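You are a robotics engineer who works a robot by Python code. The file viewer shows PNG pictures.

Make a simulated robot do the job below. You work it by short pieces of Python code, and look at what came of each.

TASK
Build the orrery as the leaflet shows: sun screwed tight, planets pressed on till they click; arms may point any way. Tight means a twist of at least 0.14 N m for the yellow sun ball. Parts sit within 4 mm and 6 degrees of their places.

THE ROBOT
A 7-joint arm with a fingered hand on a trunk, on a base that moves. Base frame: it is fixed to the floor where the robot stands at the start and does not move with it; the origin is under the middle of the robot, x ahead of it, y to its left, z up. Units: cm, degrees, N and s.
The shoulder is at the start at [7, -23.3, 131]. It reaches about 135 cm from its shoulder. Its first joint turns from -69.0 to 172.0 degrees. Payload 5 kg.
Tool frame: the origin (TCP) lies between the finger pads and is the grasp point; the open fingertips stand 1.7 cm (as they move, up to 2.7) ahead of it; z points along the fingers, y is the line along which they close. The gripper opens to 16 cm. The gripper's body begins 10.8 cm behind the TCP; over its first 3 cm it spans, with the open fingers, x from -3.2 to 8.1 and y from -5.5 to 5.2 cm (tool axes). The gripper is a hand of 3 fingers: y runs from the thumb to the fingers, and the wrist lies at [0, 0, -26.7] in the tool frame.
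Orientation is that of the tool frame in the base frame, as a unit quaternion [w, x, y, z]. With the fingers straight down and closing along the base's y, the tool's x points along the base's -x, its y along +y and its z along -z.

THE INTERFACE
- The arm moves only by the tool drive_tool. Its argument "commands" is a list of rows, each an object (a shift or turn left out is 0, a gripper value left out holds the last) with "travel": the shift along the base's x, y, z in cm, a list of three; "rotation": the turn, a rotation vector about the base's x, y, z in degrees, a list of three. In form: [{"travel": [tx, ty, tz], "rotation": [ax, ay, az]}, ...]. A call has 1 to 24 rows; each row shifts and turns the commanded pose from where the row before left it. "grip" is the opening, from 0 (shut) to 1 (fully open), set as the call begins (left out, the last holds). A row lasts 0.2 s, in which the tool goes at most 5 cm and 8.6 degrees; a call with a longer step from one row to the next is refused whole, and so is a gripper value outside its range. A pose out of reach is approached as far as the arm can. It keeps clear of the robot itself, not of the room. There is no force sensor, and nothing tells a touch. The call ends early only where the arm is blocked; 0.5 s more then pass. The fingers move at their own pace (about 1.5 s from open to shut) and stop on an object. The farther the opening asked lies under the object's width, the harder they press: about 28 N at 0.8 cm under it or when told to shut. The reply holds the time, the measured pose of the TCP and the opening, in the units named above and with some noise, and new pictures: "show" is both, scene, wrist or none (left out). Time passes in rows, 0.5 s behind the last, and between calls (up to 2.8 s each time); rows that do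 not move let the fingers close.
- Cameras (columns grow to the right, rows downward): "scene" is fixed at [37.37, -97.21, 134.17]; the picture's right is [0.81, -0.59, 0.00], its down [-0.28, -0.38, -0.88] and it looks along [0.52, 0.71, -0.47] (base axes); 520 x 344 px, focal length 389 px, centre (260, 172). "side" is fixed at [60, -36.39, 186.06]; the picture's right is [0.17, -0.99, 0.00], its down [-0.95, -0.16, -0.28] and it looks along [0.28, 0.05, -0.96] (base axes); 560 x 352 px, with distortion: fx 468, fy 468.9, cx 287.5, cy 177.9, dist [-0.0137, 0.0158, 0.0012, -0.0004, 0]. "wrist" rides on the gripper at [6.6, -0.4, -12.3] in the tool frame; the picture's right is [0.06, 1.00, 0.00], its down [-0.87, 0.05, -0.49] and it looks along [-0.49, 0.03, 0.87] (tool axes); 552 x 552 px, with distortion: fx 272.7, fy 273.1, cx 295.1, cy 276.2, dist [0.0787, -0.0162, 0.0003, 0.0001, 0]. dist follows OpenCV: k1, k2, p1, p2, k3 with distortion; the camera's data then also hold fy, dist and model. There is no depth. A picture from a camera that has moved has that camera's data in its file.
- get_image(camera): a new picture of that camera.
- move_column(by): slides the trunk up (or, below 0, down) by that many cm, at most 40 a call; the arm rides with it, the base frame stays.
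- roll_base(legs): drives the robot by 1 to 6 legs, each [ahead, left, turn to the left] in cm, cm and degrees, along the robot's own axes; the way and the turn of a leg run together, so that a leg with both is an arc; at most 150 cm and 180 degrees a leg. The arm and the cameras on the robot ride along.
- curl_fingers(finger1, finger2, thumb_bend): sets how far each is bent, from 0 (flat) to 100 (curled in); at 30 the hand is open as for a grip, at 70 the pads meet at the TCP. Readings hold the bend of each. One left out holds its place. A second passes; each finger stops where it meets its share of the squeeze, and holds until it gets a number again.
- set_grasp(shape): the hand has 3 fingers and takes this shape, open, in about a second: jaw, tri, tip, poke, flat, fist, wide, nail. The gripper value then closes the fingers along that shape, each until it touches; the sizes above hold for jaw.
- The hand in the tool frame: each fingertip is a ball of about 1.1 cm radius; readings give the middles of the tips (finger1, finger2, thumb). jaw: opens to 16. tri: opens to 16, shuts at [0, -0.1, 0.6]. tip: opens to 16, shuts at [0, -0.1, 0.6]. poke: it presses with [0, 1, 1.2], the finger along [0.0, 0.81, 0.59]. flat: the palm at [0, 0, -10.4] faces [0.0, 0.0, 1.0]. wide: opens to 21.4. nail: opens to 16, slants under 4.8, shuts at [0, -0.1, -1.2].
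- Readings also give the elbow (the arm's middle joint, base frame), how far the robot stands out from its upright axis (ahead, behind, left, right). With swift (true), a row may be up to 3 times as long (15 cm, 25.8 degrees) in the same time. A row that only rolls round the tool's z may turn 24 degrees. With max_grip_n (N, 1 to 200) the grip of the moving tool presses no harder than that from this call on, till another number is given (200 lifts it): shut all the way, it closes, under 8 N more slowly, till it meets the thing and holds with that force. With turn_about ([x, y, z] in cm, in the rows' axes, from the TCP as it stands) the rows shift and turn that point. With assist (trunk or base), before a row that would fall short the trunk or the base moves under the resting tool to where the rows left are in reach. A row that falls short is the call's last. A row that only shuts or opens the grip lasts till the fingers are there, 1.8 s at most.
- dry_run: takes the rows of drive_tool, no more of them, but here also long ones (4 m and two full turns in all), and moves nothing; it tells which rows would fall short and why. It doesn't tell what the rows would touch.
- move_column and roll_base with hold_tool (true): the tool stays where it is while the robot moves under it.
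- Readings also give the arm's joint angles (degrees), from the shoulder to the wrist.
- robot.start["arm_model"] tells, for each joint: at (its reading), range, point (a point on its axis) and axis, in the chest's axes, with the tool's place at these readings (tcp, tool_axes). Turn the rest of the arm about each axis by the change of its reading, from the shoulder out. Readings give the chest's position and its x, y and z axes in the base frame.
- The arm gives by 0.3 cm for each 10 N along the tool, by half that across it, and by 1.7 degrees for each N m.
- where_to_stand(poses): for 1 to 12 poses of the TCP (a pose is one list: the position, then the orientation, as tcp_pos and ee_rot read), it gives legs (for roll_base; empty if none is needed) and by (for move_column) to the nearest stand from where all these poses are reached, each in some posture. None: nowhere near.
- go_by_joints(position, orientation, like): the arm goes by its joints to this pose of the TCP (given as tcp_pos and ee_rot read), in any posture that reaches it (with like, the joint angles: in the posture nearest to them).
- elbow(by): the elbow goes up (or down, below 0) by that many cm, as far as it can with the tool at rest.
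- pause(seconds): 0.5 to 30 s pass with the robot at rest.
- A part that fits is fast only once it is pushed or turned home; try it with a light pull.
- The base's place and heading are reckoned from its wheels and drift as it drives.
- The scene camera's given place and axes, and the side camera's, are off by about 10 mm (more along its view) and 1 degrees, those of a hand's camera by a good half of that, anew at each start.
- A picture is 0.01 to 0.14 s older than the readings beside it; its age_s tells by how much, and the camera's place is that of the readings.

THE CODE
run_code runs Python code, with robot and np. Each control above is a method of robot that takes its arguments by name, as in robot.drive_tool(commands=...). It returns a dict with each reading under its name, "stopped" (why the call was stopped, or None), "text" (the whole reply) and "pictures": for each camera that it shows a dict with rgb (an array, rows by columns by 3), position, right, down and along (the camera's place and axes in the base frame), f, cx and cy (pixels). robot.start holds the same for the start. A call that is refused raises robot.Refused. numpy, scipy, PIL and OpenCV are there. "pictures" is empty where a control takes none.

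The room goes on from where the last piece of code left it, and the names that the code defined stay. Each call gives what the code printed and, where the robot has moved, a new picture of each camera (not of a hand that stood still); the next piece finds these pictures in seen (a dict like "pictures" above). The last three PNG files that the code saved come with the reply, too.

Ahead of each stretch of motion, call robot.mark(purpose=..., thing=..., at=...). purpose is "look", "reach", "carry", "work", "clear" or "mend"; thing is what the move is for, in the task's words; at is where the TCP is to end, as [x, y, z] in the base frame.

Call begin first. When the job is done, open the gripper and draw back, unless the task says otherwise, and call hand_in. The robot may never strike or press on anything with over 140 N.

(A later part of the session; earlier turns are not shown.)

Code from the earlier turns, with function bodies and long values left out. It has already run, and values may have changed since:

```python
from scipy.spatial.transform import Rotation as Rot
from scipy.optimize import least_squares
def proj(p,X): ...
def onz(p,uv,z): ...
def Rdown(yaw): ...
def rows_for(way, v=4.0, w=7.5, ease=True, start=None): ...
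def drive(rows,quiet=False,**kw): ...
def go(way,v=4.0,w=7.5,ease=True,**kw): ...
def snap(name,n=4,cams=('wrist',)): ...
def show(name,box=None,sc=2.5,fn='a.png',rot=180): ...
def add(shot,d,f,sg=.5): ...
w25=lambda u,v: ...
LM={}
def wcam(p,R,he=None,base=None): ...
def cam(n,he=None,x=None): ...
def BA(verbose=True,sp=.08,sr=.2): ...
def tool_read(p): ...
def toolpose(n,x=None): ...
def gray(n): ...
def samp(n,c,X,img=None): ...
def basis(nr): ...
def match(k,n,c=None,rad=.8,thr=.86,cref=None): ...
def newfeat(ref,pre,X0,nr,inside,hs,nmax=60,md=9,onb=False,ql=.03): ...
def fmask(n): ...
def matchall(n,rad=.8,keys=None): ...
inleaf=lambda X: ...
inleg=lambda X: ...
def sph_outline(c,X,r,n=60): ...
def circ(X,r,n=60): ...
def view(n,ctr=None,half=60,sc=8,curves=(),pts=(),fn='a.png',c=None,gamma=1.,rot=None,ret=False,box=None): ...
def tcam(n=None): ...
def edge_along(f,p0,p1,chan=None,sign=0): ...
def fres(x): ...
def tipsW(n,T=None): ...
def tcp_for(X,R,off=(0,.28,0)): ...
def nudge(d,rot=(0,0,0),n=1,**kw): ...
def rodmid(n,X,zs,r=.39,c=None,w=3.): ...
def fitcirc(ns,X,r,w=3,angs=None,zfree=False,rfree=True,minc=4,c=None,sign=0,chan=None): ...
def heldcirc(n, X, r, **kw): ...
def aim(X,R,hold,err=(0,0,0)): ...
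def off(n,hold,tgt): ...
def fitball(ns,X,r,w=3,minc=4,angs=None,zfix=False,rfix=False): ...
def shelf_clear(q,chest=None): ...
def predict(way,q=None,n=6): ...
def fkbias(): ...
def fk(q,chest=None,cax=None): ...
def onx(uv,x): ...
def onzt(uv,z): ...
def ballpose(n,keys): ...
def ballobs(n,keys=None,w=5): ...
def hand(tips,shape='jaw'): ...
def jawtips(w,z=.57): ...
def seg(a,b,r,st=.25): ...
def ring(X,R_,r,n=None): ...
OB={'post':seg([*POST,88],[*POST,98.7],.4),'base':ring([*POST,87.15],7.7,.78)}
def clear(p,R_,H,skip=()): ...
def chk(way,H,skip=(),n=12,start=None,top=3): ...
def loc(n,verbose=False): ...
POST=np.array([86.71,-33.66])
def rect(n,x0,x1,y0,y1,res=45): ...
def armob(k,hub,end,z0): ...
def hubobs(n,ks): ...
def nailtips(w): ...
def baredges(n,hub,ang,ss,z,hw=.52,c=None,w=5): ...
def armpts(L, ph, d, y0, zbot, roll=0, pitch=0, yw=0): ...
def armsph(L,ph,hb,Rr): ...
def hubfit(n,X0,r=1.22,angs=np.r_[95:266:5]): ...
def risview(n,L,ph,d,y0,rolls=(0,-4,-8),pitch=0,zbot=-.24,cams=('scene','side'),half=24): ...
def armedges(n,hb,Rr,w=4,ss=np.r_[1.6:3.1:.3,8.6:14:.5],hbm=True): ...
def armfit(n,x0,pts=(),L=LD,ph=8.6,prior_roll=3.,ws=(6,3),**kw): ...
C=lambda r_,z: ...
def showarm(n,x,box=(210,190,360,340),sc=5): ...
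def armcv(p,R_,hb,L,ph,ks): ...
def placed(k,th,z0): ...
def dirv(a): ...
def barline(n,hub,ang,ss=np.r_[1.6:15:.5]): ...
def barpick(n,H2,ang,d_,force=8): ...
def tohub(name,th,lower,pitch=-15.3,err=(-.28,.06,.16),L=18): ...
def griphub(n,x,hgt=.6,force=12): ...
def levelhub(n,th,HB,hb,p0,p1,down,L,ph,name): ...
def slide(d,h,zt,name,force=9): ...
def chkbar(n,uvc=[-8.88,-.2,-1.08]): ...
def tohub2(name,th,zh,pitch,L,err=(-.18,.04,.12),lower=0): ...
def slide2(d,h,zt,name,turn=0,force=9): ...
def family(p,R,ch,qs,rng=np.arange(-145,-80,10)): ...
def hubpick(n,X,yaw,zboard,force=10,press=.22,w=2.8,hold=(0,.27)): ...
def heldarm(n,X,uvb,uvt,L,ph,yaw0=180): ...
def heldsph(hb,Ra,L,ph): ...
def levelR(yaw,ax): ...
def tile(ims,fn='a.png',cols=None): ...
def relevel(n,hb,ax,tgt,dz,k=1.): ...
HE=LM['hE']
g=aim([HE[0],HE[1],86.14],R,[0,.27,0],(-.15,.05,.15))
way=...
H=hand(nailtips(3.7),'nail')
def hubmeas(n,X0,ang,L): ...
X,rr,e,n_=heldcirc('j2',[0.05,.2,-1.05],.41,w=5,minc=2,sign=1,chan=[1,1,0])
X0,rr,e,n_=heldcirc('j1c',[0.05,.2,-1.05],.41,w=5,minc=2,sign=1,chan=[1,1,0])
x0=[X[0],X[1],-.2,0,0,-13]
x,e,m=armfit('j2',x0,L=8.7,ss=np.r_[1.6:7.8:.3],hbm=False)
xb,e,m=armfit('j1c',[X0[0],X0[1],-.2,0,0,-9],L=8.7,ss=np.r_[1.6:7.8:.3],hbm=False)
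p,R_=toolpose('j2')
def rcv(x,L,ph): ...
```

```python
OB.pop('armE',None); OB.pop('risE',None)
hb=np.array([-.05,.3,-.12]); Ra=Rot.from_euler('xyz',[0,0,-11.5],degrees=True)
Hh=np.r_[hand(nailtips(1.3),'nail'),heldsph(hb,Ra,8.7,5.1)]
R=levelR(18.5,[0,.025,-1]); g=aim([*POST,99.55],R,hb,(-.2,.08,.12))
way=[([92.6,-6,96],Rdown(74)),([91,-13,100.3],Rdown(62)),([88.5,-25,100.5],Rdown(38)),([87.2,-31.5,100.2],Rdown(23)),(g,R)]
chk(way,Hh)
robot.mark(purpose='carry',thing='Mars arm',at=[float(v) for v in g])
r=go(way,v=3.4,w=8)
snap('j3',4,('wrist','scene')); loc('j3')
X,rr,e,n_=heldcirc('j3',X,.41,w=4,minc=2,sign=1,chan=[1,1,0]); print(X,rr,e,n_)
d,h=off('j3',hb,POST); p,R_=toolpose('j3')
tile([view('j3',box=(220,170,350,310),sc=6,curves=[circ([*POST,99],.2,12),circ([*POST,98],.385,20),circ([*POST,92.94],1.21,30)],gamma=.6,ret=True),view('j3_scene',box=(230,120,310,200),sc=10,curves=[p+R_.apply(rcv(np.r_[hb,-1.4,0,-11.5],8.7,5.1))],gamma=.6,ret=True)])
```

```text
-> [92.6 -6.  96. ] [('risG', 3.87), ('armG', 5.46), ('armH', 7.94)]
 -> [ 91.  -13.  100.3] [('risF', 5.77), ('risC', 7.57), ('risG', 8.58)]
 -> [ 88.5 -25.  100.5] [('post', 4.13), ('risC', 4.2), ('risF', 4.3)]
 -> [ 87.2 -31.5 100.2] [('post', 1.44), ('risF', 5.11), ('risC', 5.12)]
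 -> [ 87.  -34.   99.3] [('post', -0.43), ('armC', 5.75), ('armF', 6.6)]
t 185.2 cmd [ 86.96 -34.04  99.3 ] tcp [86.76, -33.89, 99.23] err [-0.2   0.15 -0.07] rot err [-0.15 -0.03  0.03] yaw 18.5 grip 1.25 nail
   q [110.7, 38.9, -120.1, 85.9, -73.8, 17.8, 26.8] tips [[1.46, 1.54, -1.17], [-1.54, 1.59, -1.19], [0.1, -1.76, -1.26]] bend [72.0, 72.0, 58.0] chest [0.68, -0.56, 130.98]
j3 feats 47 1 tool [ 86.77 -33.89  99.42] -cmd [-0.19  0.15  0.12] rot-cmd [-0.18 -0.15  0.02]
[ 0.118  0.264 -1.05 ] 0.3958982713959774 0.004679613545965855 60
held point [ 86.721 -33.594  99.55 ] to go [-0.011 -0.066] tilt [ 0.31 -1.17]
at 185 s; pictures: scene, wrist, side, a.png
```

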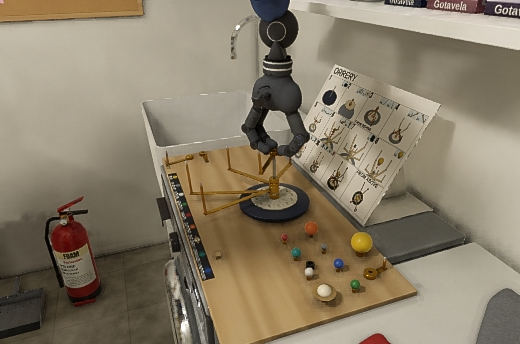

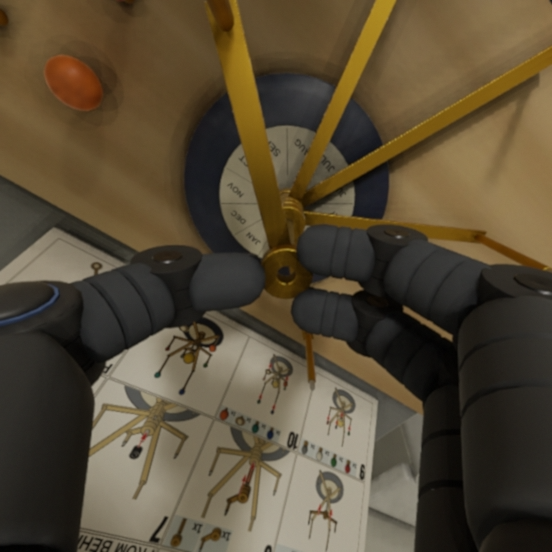

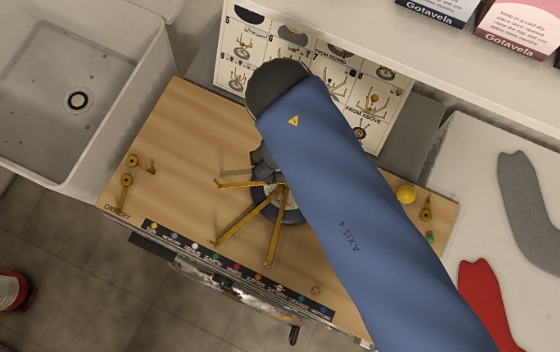

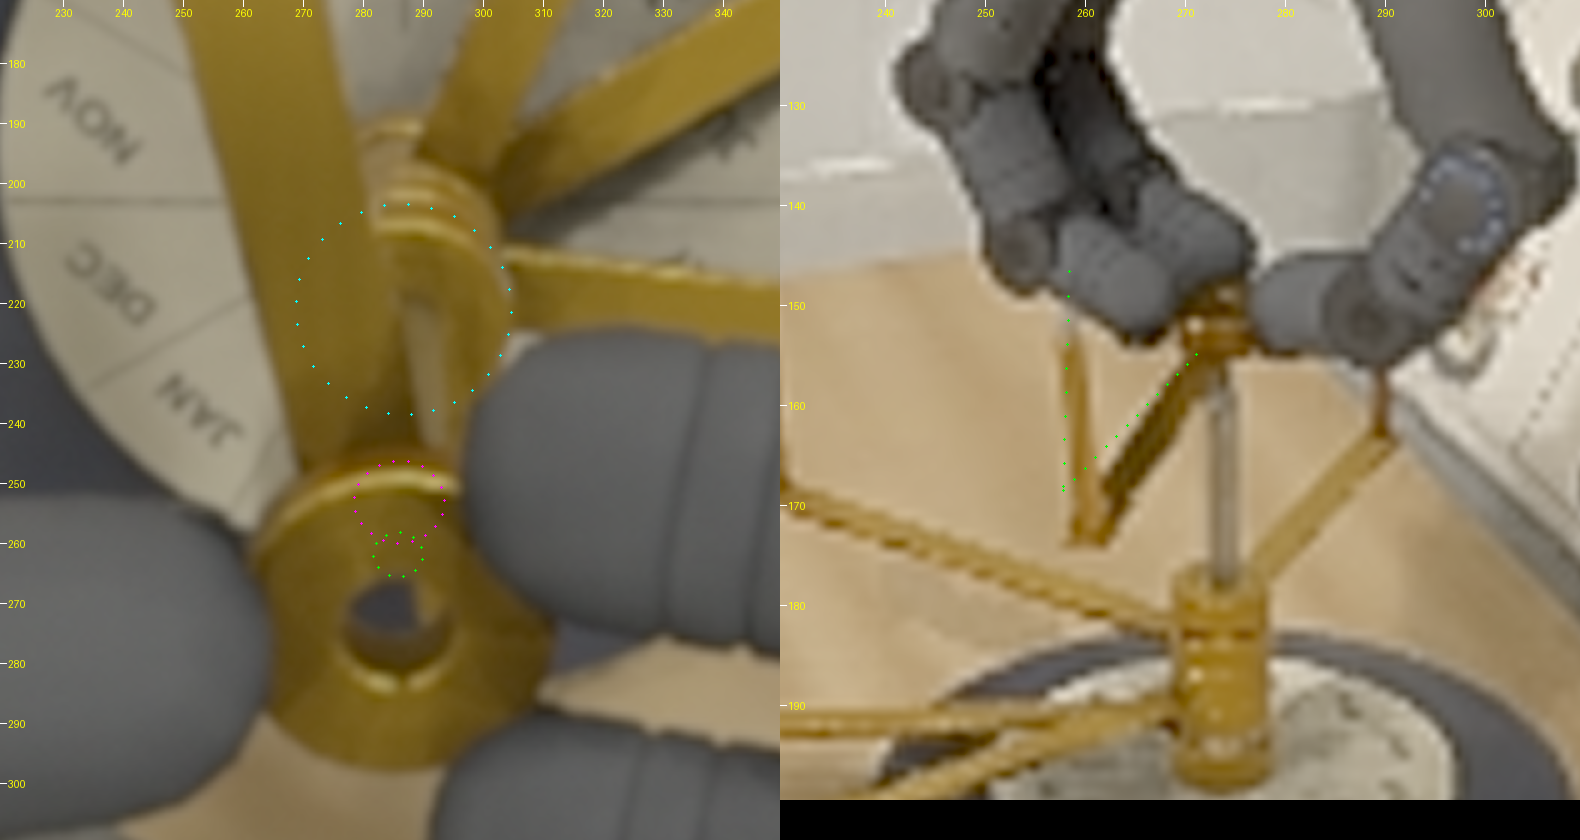

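```python
def fitheld(n,X,L,obs,x0,ztop=-.95):
    # obs: list of (camera, height over hub bottom, uv) of points on the riser
    c=tcam(); p,R_=toolpose(n); uv0=proj(c,X)[0]
    def f(x):
        Rr=Rot.from_euler('xyz',x[3:],degrees=True); top=x[:3]+Rr.apply([0,0,-.85])
        r=list((proj(c,top)[0]-uv0)/.2)+[(top[2]-ztop)/.1,x[3]/4]
        for cn,h_,uv in obs:
            Y=x[:3]+Rr.apply([L,0,-h_])
            r+=list((proj(c,Y)[0]-uv)/1.5) if cn=='wrist' else list((proj(cam(n+'_'+cn),p+R_.apply(Y))[0]-uv)/.4)
        return np.array(r)
    o=least_squares(f,x0); Rr=Rot.from_euler('xyz',o.x[3:],degrees=True)
    print(o.x.round(2),'res',o.fun.round(1),'axis world',R_.apply(Rr.apply([0,0,-1])).round(3)); return o.x,Rr
x,Ra=fitheld('j3',X,8.7,[('wrist',.2,(224,22)),('scene',.2,(260,171.5)),('scene',4.2,(258.6,154))],[*hb,0,-7,-14])
hb=x[:3]; d,h=off('j3',hb,POST)
tile([view('j3',box=(180,0,350,320),sc=2.5,c=tcam(),curves=[rcv(x,8.7,5.1)],gamma=.6,ret=True),view('j3_scene',box=(245,135,285,185),sc=16,curves=[p+R_.apply(rcv(x,8.7,5.1)),p+R_.apply(hb+Ra.apply(circ([0,0,0],1.21,30)))],gamma=.6,ret=True)])
```

```text
[ -0.11   0.21   0.08   4.63  -3.22 -14.76] res [ 0.1  0.4  1.8  1.2  0.5 -1.5  1.2  0.1  0.3  1. ] axis world [-0.086  0.016  0.996]
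held point [ 86.803 -33.66   99.351] to go [-0.093  0.   ] tilt [ 0.31 -1.17]
at 185 s; pictures: a.png
```

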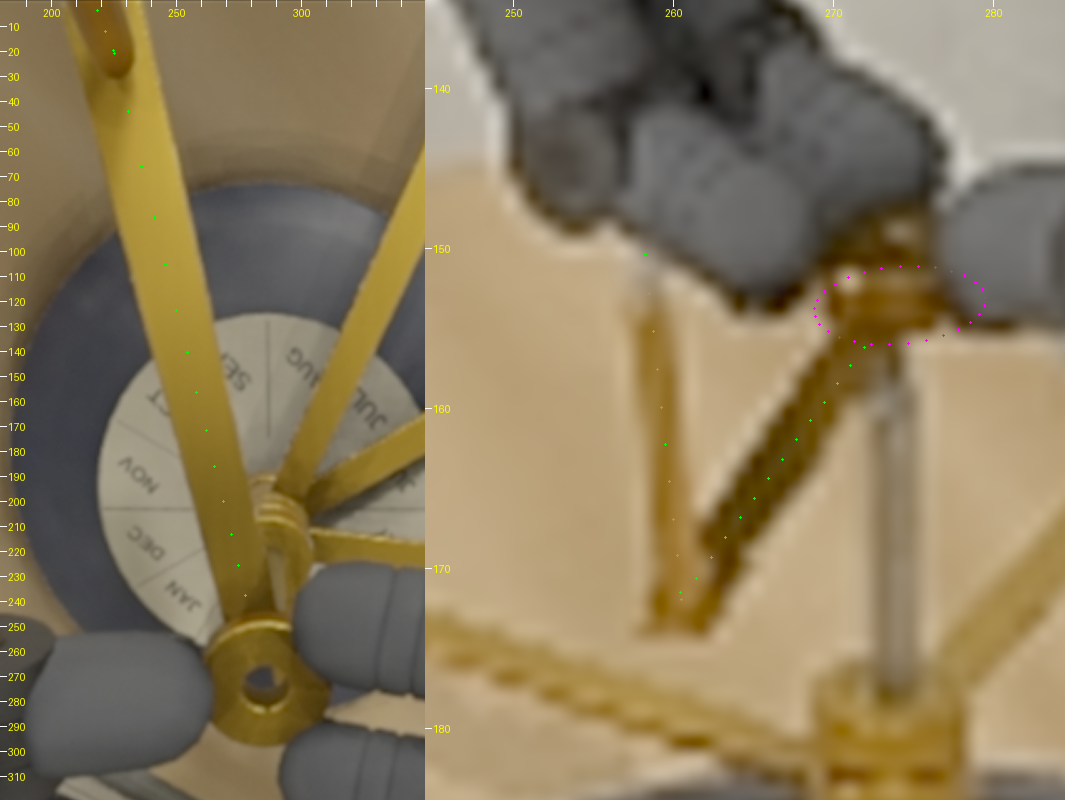

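```python
hb=np.array([-.07,.21,.02]); Ra=Rot.from_euler('xyz',[4.6,-4.5,-14.8],degrees=True)
robot.mark(purpose='work',thing='Mars arm',at=[86.9,-34,92.8])
w1=relevel('j3',hb,Ra.apply([0,0,-1]),POST,-.2)
r=drive(rows_for([w1],w=3.5,ease=False)+[{'travel':[0,0,-z]} for z in (.55,.45)])
snap('j4',4,('wrist','scene')); loc('j4')
X,rr,e,n_=heldcirc('j4',X,.41,w=3,minc=2,sign=1,chan=[1,1,0]); print(X,rr,e,n_)
d,h=off('j4',hb,POST); p,R_=toolpose('j4'); x=np.r_[hb,4.6,-4.5,-14.8]
tile([view('j4',box=(245,235,325,305),sc=9,curves=[circ([*POST,99],.17,12),circ([*POST,98],.385,20)],gamma=.6,ret=True),view('j4',box=(180,0,350,320),sc=2.5,c=tcam(),curves=[rcv(x,8.7,5.1)],gamma=.6,ret=True),view('j4_scene',box=(245,135,285,185),sc=16,curves=[p+R_.apply(rcv(x,8.7,5.1))],gamma=.6,ret=True)])
```

```text
t 186.5 cmd [ 86.9  -34.03  98.1 ] tcp [86.72, -34.0, 97.98] err [-0.18  0.03 -0.12] rot err [-0.28 -0.05  0.04] yaw 18.6 grip 1.25 nail
   q [111.1, 34.7, -125.6, 80.6, -73.8, 25.6, 24.1] tips [[1.46, 1.54, -1.17], [-1.54, 1.59, -1.19], [0.1, -1.76, -1.26]] bend [72.0, 72.0, 58.0] chest [0.75, -0.63, 131.12]
j4 feats 39 1 tool [ 86.72 -33.99  98.13] -cmd [-0.18  0.04  0.02] rot-cmd [-0.19 -0.08  0.15]
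[ 0.131  0.272 -1.05 ] 0.40109602909924763 0.009796040009462215 57
held point [ 86.721 -33.765  98.111] to go [-0.011  0.105] tilt [ 6.33 -1.37]
at 187 s; pictures: scene, wrist, side, a.png
```

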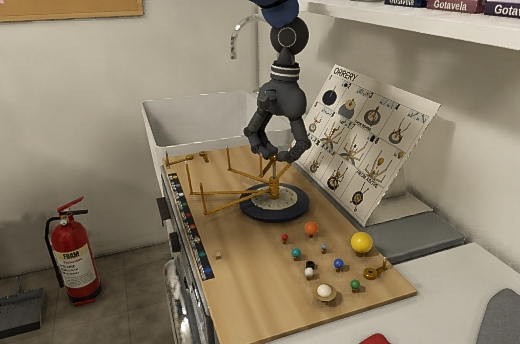

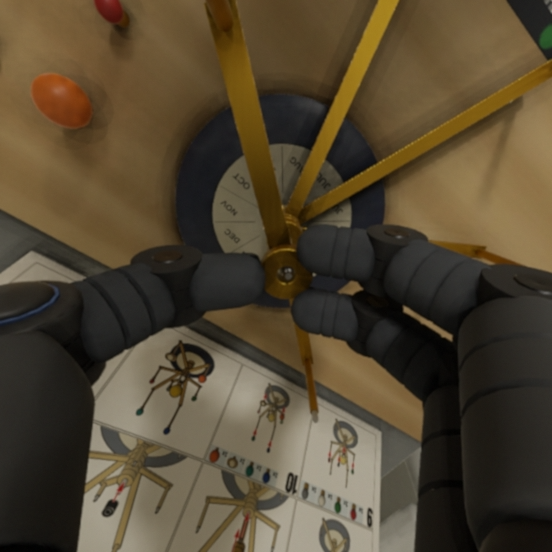

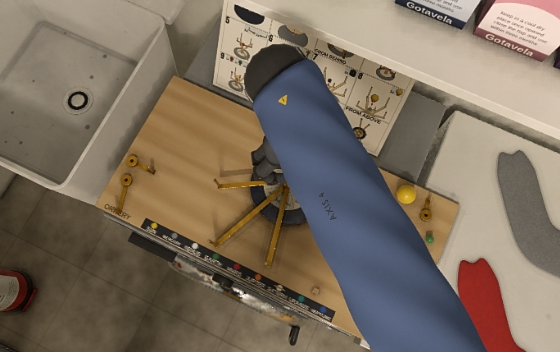

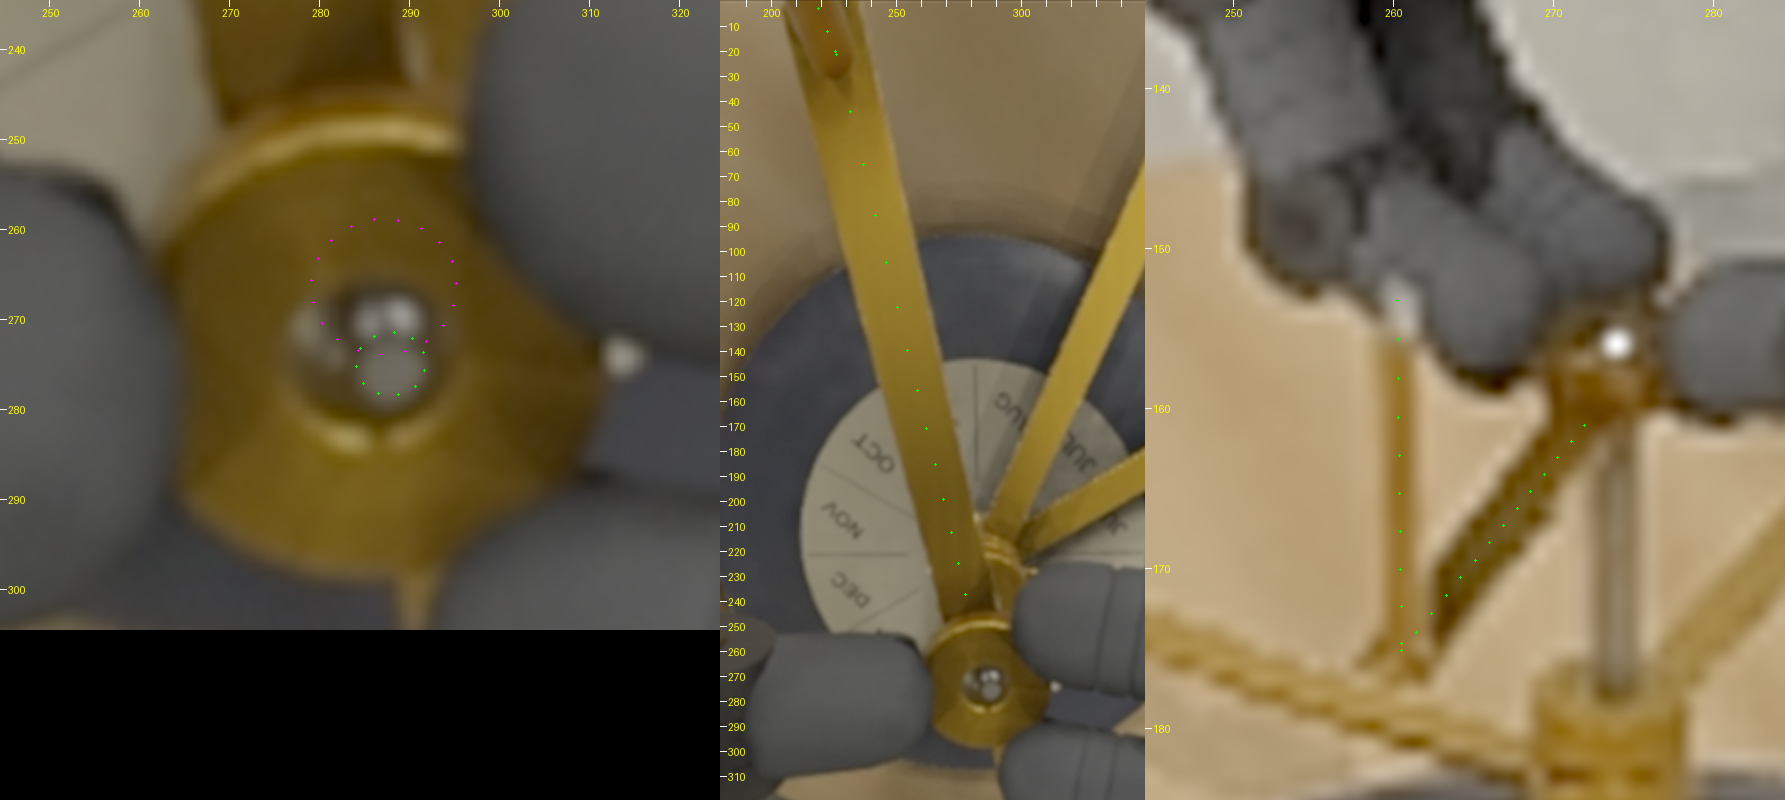

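```python
r=drive([{'travel':[.02,.1,-.05]},{'travel':[0,0,-.2]},{'travel':[0,0,-.35]},{'travel':[0,0,-.45]}])
snap('j5',4,('wrist','scene')); loc('j5')
d,h=off('j5',hb,POST); p,R_=toolpose('j5')
tile([view('j5',box=(245,235,325,305),sc=9,c=tcam(),curves=[circ(X,.41,20),circ(X,1.21,40)],gamma=.6,ret=True),view('j5',box=(180,0,350,320),sc=2.5,c=tcam(),curves=[rcv(x,8.7,5.1)],gamma=.6,ret=True),view('j5_scene',box=(245,140,285,190),sc=16,curves=[p+R_.apply(rcv(x,8.7,5.1))],gamma=.6,ret=True)])
```

```text
t 187.7 cmd [ 86.92 -33.93  97.05] tcp [86.77, -33.77, 97.04] err [-0.15  0.16 -0.01] rot err [-0.26 -0.16  0.03] yaw 18.6 grip 1.25 nail
   q [110.3, 34.7, -125.4, 80.6, -73.3, 25.0, 24.4] tips [[1.46, 1.54, -1.17], [-1.54, 1.59, -1.19], [0.1, -1.76, -1.26]] bend [72.0, 72.0, 58.0] chest [0.76, -0.64, 131.12]
j5 feats 35 1 tool [ 86.74 -33.86  97.15] -cmd [-0.18  0.07  0.1 ] rot-cmd [-0.17 -0.13  0.16]
held point [ 86.736 -33.637  97.139] to go [-0.026 -0.023] tilt [ 6.28 -1.38]
at 188 s; pictures: scene, wrist, side, a.png
```

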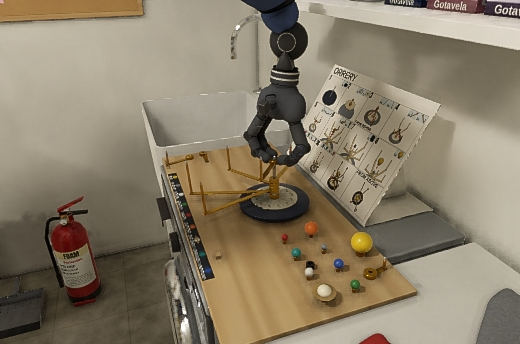

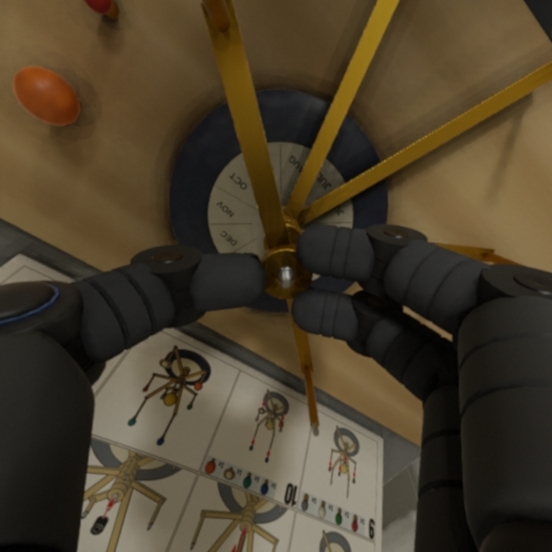

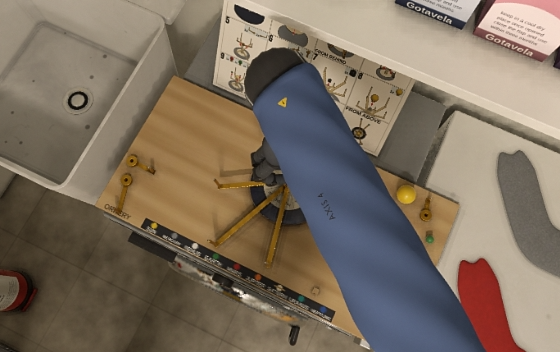

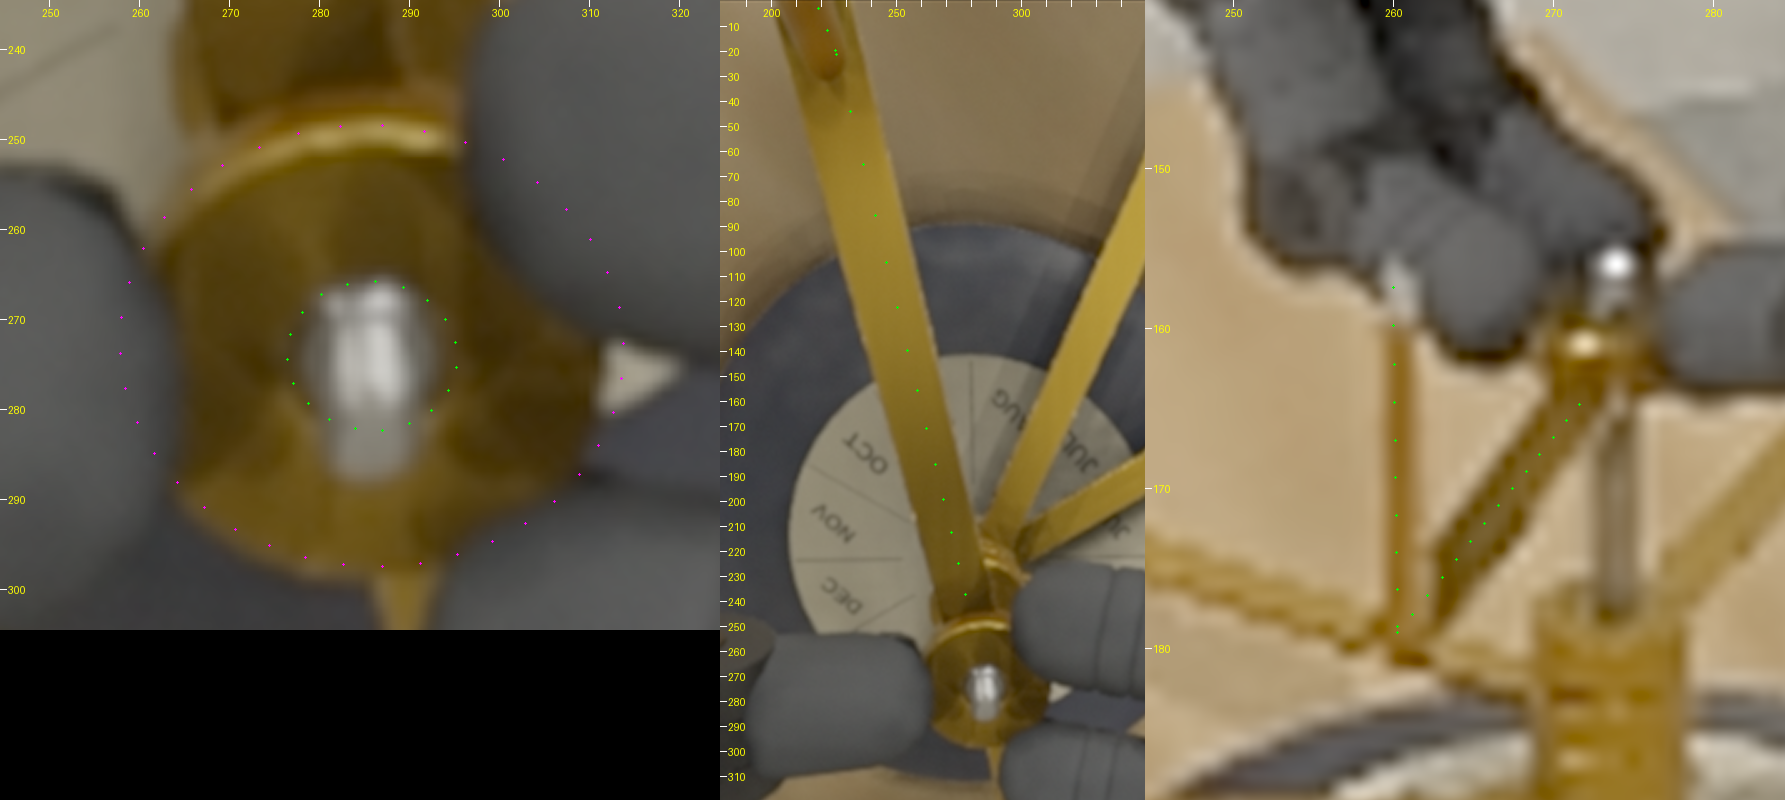

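```python
d,h=slide2(d*.5,h,92.65,'j6',turn=0,force=10)
tile([view('j6',box=(210,190,360,340),sc=5,gamma=.6,ret=True),view('j6_scene',box=(230,140,320,215),sc=10,gamma=.6,curves=[circ([*POST,z],1.21,24) for z in (89.5,93.8)],ret=True)])
HH=LM['hH']; R=Rdown(-4)
g=aim([HH[0],HH[1],86.14],R,[0,.25,0],(-.15,.1,.15)); print(g)
way=[([86.9,-33.9,100.5],Rdown(17)),([86.3,-26,101],Rdown(12)),([84.5,-13,100],Rdown(4)),([82.8,-1.5,93.5],Rdown(-2)),([g[0],g[1],88.6],R)]
placed('E',213,92.94)
chk(way,H,skip=('armA','armD','armF','armC','armE')); predict(way)
print(sorted([(round(v,2),k) for k,v in clear(g,R,hand(nailtips(2.8),'nail')).items()])[:4])
```

```text
t 189.6 cmd [ 86.91 -33.94  92.56] tcp [86.73, -33.84, 92.65] err [-0.18  0.1   0.09] rot err [-0.26 -0.16  0.03] yaw 18.6 grip 1.06 nail
   q [107.8, 34.4, -126.3, 80.2, -70.5, 23.6, 25.1] tips [[1.49, 1.53, -1.33], [-1.52, 1.36, -1.3], [0.0, -1.66, -1.44]] bend [73.0, 73.0, 59.0] chest [0.71, -0.43, 130.8]
j6 feats 17 0 tool [ 86.7  -33.89  92.82] -cmd [-0.21  0.04  0.26] rot-cmd [-0.2  -0.23  0.12]
held point [ 86.693 -33.672  92.803] to go [0.017 0.012] tilt [ 6.18 -1.36]
[82.214  1.407 85.99 ]
 -> [ 86.9 -33.9 100.5] [('post', 1.26), ('base', 6.14), ('risC', 6.26)]
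 -> [ 86.3 -26.  101. ] [('post', 1.74), ('risF', 4.44), ('risC', 7.08)]
 -> [ 84.5 -13.  100. ] [('risF', 2.95), ('post', 3.99), ('risC', 7.72)]
 -> [82.8 -1.5 93.5] [('risF', 3.48), ('risG', 4.3), ('risH', 6.2)]
 -> [82.2  1.4 88.6] [('risG', 1.65), ('armH', 2.11), ('armG', 2.56)]
[ 86.9 -33.9 100.5] 17 q [ 114.   38. -125.   87.  -72.   20.   30.] err 0.0 shelf 5.3
[ 86.3 -26.  101. ] 12 q [ 113.   33. -121.   89.  -72.   19.   41.] err 0.0 shelf 6.8
[ 84.5 -13.  100. ] 4 q [ 110.   25. -116.   91.  -72.   18.   60.] err 0.0 shelf 10.0
[82.8 -1.5 93.5] -2 q [ 104.   17. -114.   89.  -70.   14.   73.] err 0.0 shelf 15.4
[82.2  1.4 88.6] -4 q [ 100.   14. -114.   87.  -69.   11.   77.] err 0.0 shelf 20.8
[(np.float64(0.16), 'armH'), (np.float64(0.99), 'armG'), (np.float64(1.38), 'risG'), (np.float64(4.83), 'risH')]
at 190 s; pictures: scene, wrist, side, a.png
```

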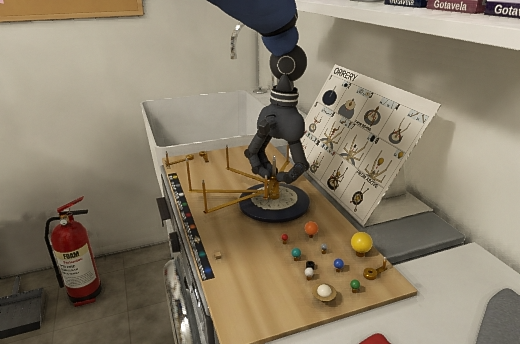

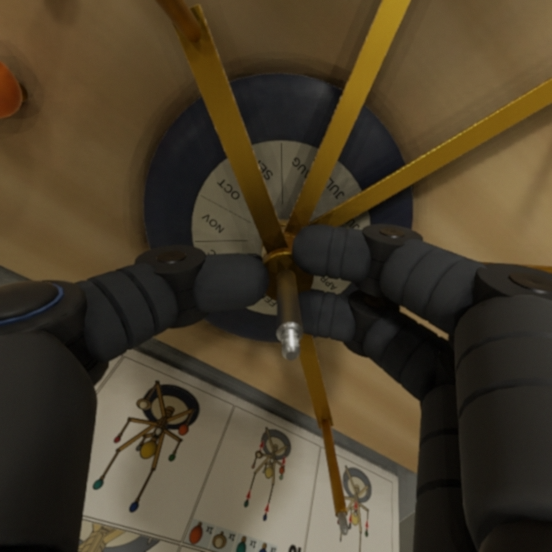

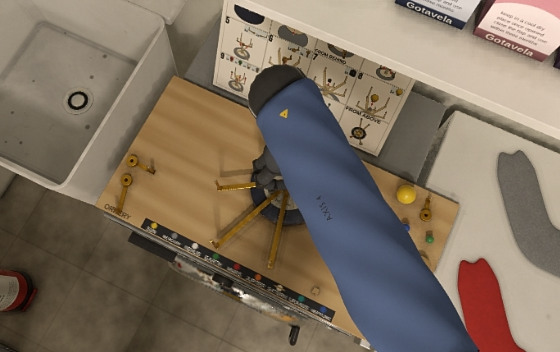

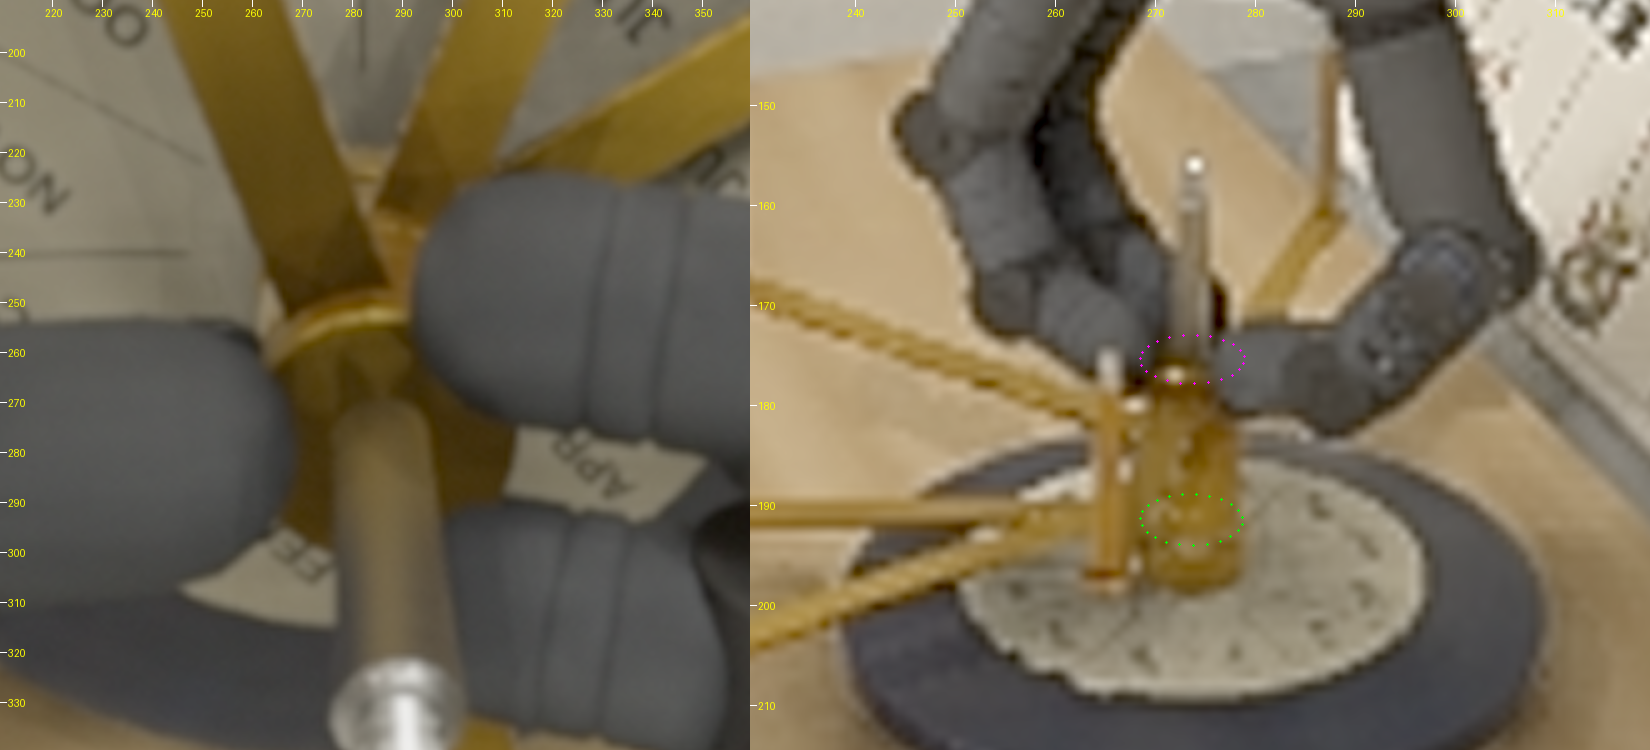

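```python
robot.mark(purpose='clear',thing='Mars arm',at=[86.9,-33.9,100.5])
r=drive([{'travel':[0,0,.2]},{'travel':[0,0,0]},{'travel':[0,0,0]}],grip=3.7/16,quiet=True)
robot.mark(purpose='reach',thing='Earth arm',at=[float(g[0]),float(g[1]),86.0])
r=go(way,v=3.5,w=7)
snap('k1',4,('wrist','scene','side')); loc('k1')
XH,aH=hubmeas('k1',HH,-179,6.95)
view('k1_scene',box=(170,130,320,230),sc=8,gamma=.7,fn='b.png',curves=[circ([*POST,93.75],1.21,24)])
```

```text
t 194.3 cmd [82.21  1.41 88.6 ] tcp [81.94, 1.57, 88.65] err [-0.27  0.16  0.05] rot err [-0.22  0.24 -0.13] yaw -4.1 grip 3.58 nail
   q [100.3, 13.8, -114.2, 86.8, -69.2, 11.0, 77.0] tips [[1.48, 2.95, -1.15], [-1.48, 2.93, -1.19], [-0.03, -2.95, -1.37]] bend [66.0, 65.0, 51.0] chest [0.58, -0.28, 130.87]
k1 feats 0 0 tool [82.1   1.5  88.68] -cmd [-0.11  0.09  0.08] rot-cmd [-0.19  0.24 -0.06]
[82.15   1.684 87.16 ] 0.384917206497602 0.005216971081567878 60
(array([82.156,  1.698, 87.108]), np.float64(1.21), np.float64(0.01107457583753313), 60)
(array([82.149,  1.699, 87.16 ]), np.float64(-179.4082094966628), 16, np.float64(0.9783390601344476))
hub in tool [-0.041  0.192  1.522]
at 194 s; pictures: scene, wrist, side, a.png, b.png
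```

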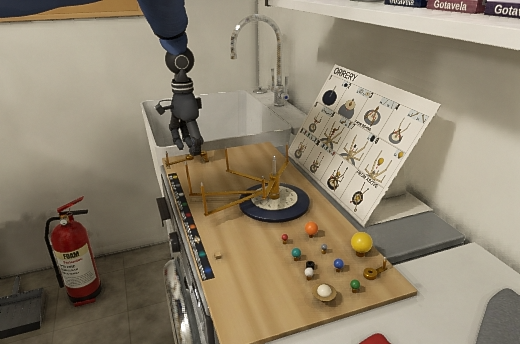

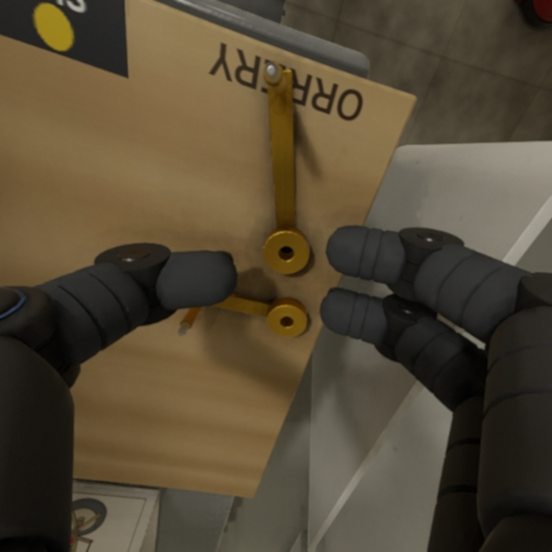

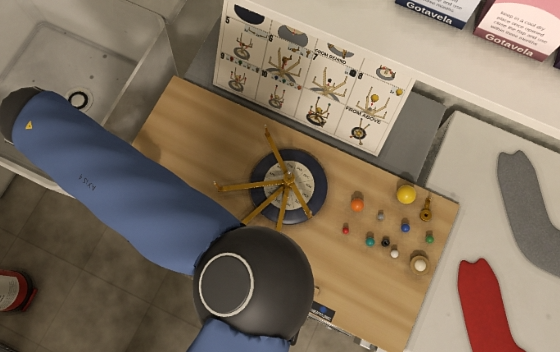

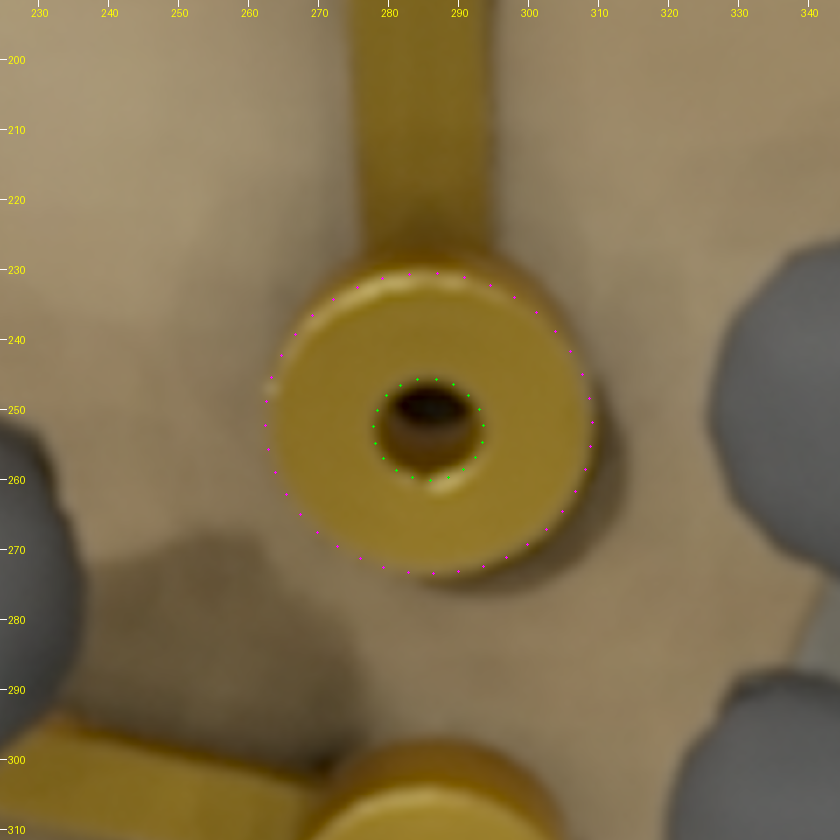

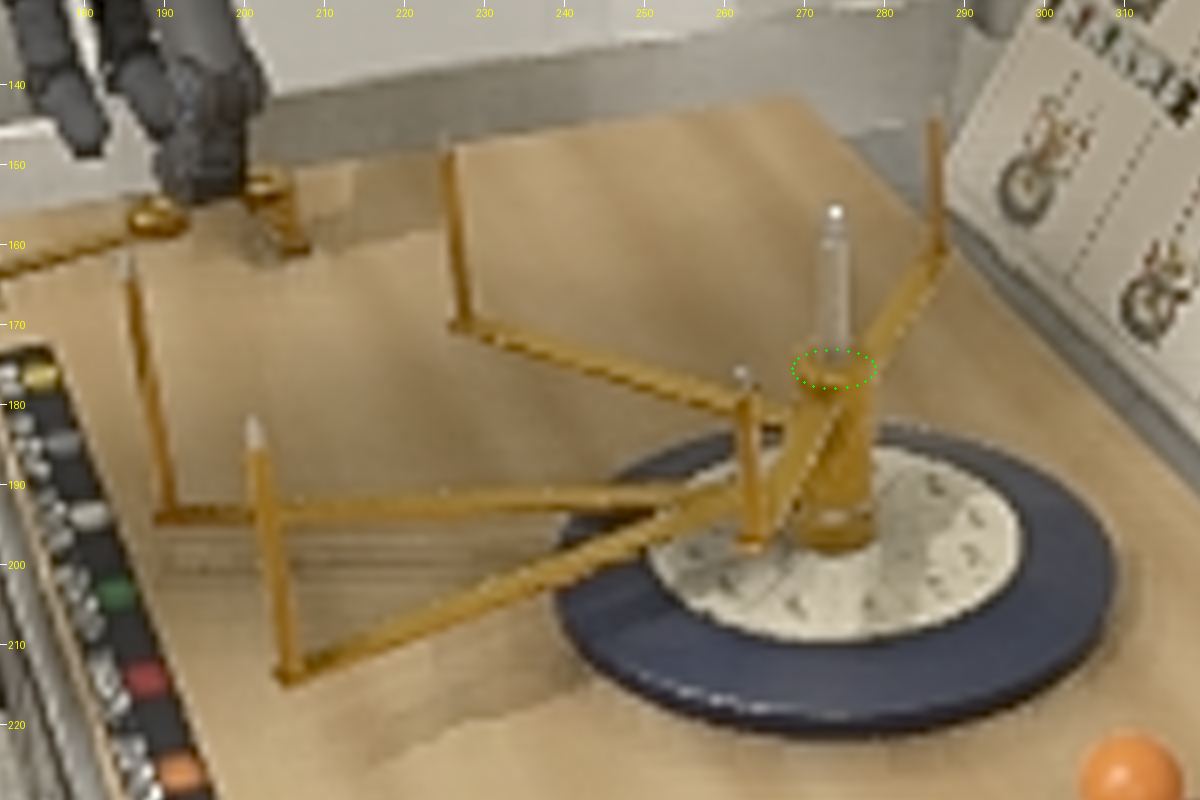

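```python
hubpick('k1',[82.15,1.69],-4,86.3,force=10,hold=(0,.25))
robot.mark(purpose='carry',thing='Earth arm',at=[86.7,-33.7,99.7])
r=drive([{'travel':[0,0,z]} for z in (.4,.7,1.1,1.4,1.2)])
snap('k2',4,('wrist','scene'))
X,rr,e,n_=heldcirc('k2',[0.05,.25,-1.05],.41,w=5,minc=2,sign=1,chan=[1,1,0]); print(X,rr,e,n_)
X0,rr,e,n_=heldcirc('k1c',[0.05,.25,-1.05],.41,w=5,minc=2,sign=1,chan=[1,1,0]); print(X0,rr,e,n_)
tile([view(n,box=(200,0,350,320),sc=3,gamma=.6,ret=True) for n in('k1d','k1c','k2')])
```

```text
t 195.7 cmd [82.25  1.35 85.79] tcp [81.98, 1.55, 86.0] err [-0.27  0.2   0.21] rot err [-0.11  0.12 -0.01] yaw -4.0 grip 2.94 nail
   q [98.4, 13.6, -114.7, 85.9, -68.1, 9.5, 76.4] tips [[1.52, 2.36, -1.24], [-1.47, 2.47, -1.22], [-0.02, -2.58, -1.46]] bend [69.0, 68.0, 53.0] chest [0.66, -0.21, 130.91]
t 197.4 cmd [82.25  1.35 85.79] tcp [82.09, 1.54, 85.98] err [-0.16  0.19  0.19] rot err [ 0.01  0.34 -0.13] yaw -4.1 grip 1.37 nail
   q [98.3, 13.7, -114.6, 85.9, -68.1, 9.5, 76.4] tips [[1.51, 1.62, -1.26], [-1.46, 1.49, -1.32], [0.02, -1.86, -1.39]] bend [72.0, 73.0, 57.0] chest [0.66, -0.2, 130.9]
[82.071  1.445 86.058] [82.109  1.469 85.978]
t 198.9 cmd [82.25  1.35 90.59] tcp [81.85, 1.64, 90.49] err [-0.4   0.29 -0.1 ] rot err [ 0.    0.11 -0.01] yaw -4.0 grip 1.28 nail
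   q [101.3, 14.1, -113.5, 87.3, -70.0, 11.6, 77.1] tips [[1.51, 1.62, -1.26], [-1.47, 1.47, -1.15], [0.02, -1.86, -1.39]] bend [72.0, 73.0, 57.0] chest [0.76, -0.34, 131.14]
[-0.004  0.232 -1.05 ] 0.4014650716934737 0.011787089830746444 43
[-0.08  0.22 -1.05] 0.3931190041411699 0.004816545953024026 60
at 199 s; pictures: scene, wrist, side, a.png
```

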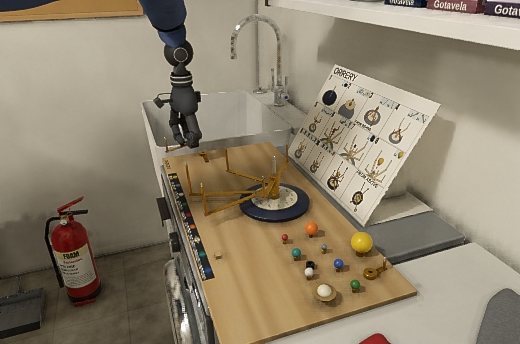

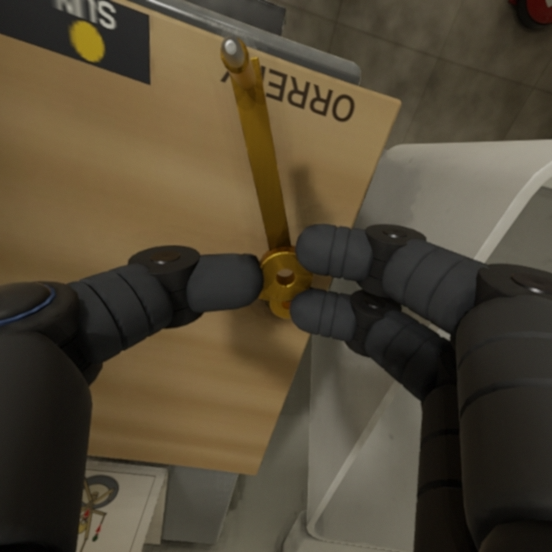

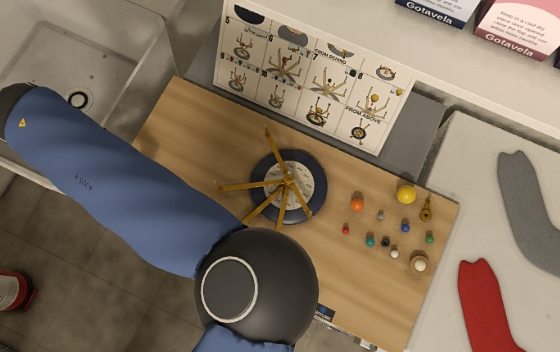

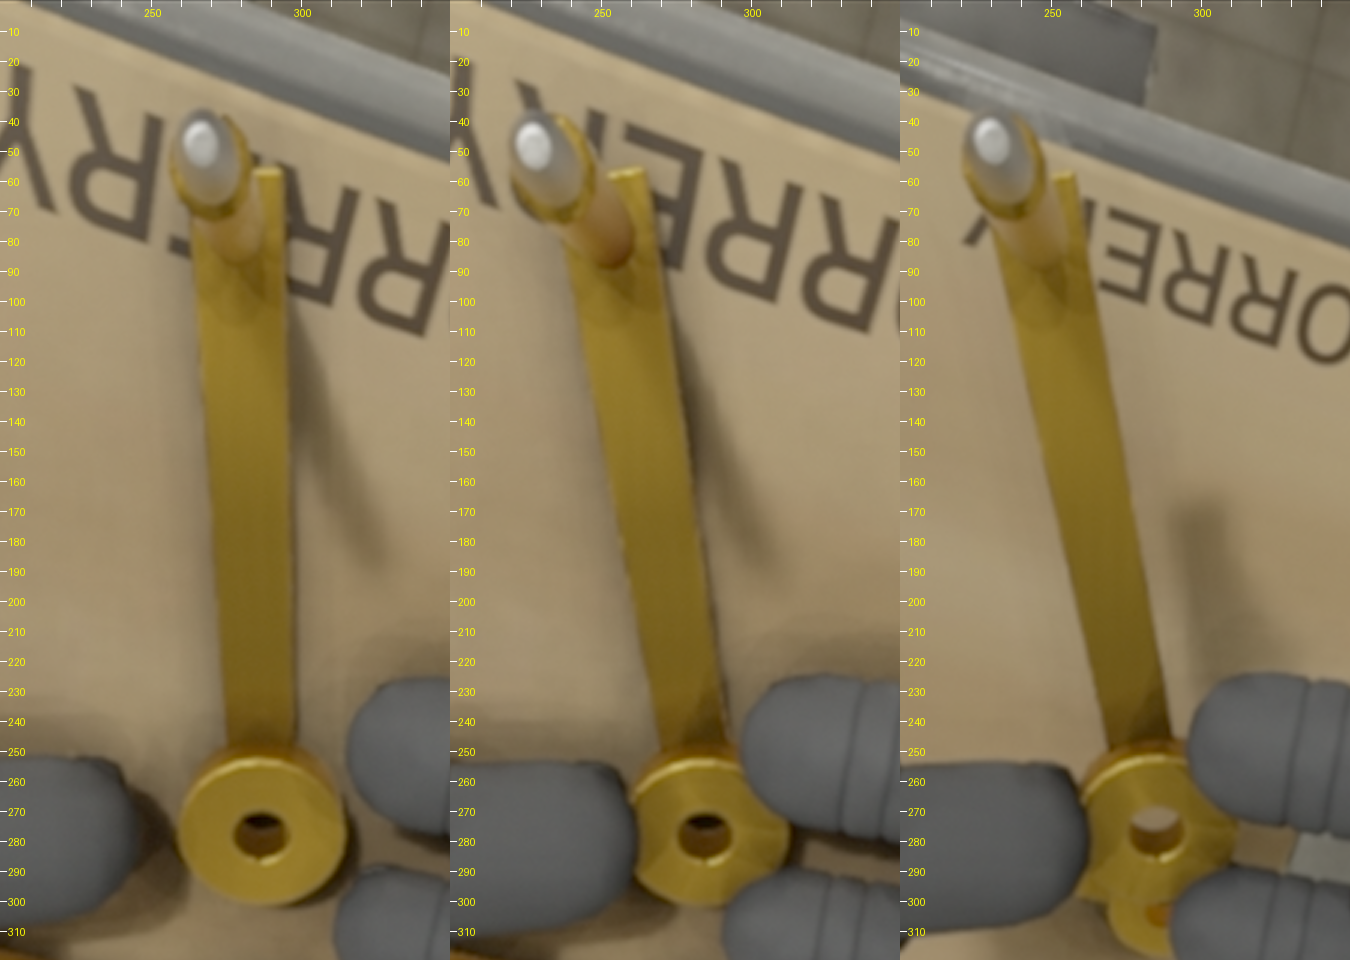

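```python
c=tcam(); print(onz(c,np.array([[277.,75]]),-.45),onz(c,np.array([[266.5,47]]),-4.55))
x,Ra=fitheld('k1c',X0,6.95,[('wrist',.2,(251.5,77)),('wrist',4.3,(227,47.5))],[0,.25,-.2,0,0,-10],ztop=-1.1)
x,Ra=fitheld('k2',X,6.95,[('wrist',.2,(246,77.5)),('wrist',4.3,(229.5,46))],[0,.25,-.2,0,0,-10],ztop=-1.0)
hb=x[:3]
OB.pop('armH',None); OB.pop('risH',None)
Hh=np.r_[hand(nailtips(1.3),'nail'),heldsph(hb,Ra,6.95,4.3)]
R=levelR(-42,Ra.apply([0,0,-1])+[.015,.01,0]); g=aim([*POST,99.55],R,hb,(-.2,.1,.1))
way=[([82.8,-2,96],Rdown(-7)),([84,-10,100.3],Rdown(-16)),([86,-25,100.5],Rdown(-32)),([86.7,-31.5,100.2],Rdown(-40)),(g,R)]
chk(way,Hh)
robot.mark(purpose='carry',thing='Earth arm',at=[float(v) for v in g])
r=go(way,v=3.6,w=8)
snap('k3',4,('wrist','scene')); loc('k3')
X,rr,e,n_=heldcirc('k3',X,.41,w=4,minc=2,sign=1,chan=[1,1,0]); print(X,rr,e,n_)
d,h=off('k3',hb,POST); p,R_=toolpose('k3')
tile([view('k3',box=(200,10,350,320),sc=3,c=tcam(),curves=[rcv(x,6.95,4.3)],gamma=.6,ret=True),view('k3_scene',box=(230,120,310,200),sc=10,curves=[p+R_.apply(rcv(x,6.95,4.3))],gamma=.6,ret=True)])
```

```text
[[ 6.997 -0.289 -0.45 ]] [[ 6.975 -0.246 -4.55 ]]
[  0.03   0.2   -0.4    1.55  -0.09 -10.6 ] res [-0.  -0.2 -1.5  0.4  0.1  0.5 -0.   0.2] axis world [-0.003  0.027  1.   ]
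[  0.05   0.17  -0.32   4.53  -0.21 -11.94] res [-0.  -0.2 -1.7  1.1  0.3  0.5 -0.1  0.2] axis world [-0.014  0.08   0.997]
 -> [82.8 -2.  96. ] [('risG', 3.09), ('armG', 4.26), ('risF', 9.58)]
 -> [ 84.  -10.  100.3] [('risF', 5.83), ('risG', 6.41), ('armG', 9.3)]
 -> [ 86.  -25.  100.5] [('risF', 2.43), ('post', 5.42), ('risC', 6.32)]
 -> [ 86.7 -31.5 100.2] [('post', 1.49), ('risF', 4.38), ('risC', 5.37)]
 -> [ 86.8 -33.9  99.1] [('post', -0.41), ('risE', 3.98), ('armE', 4.91)]
t 202.0 cmd [ 86.84 -33.89  99.11] tcp [86.56, -33.73, 99.26] err [-0.28  0.16  0.15] rot err [-0.61 -0.12  0.21] yaw -41.7 grip 1.2 nail
   q [110.1, 41.7, -118.7, 88.0, -70.8, 16.8, 87.6] tips [[1.51, 1.62, -1.26], [-1.47, 1.47, -1.15], [0.02, -1.86, -1.39]] bend [72.0, 73.0, 57.0] chest [0.63, -0.74, 131.24]
k3 feats 52 2 tool [ 86.7  -33.78  99.28] -cmd [-0.14  0.11  0.16] rot-cmd [-0.47 -0.17  0.17]
[-0.017  0.204 -1.05 ] 0.38897613680834187 0.011026690029079411 60
held point [ 86.77  -33.649  99.613] to go [-0.06  -0.011] tilt [-1.98 -4.55]
at 202 s; pictures: scene, wrist, side, a.png
```

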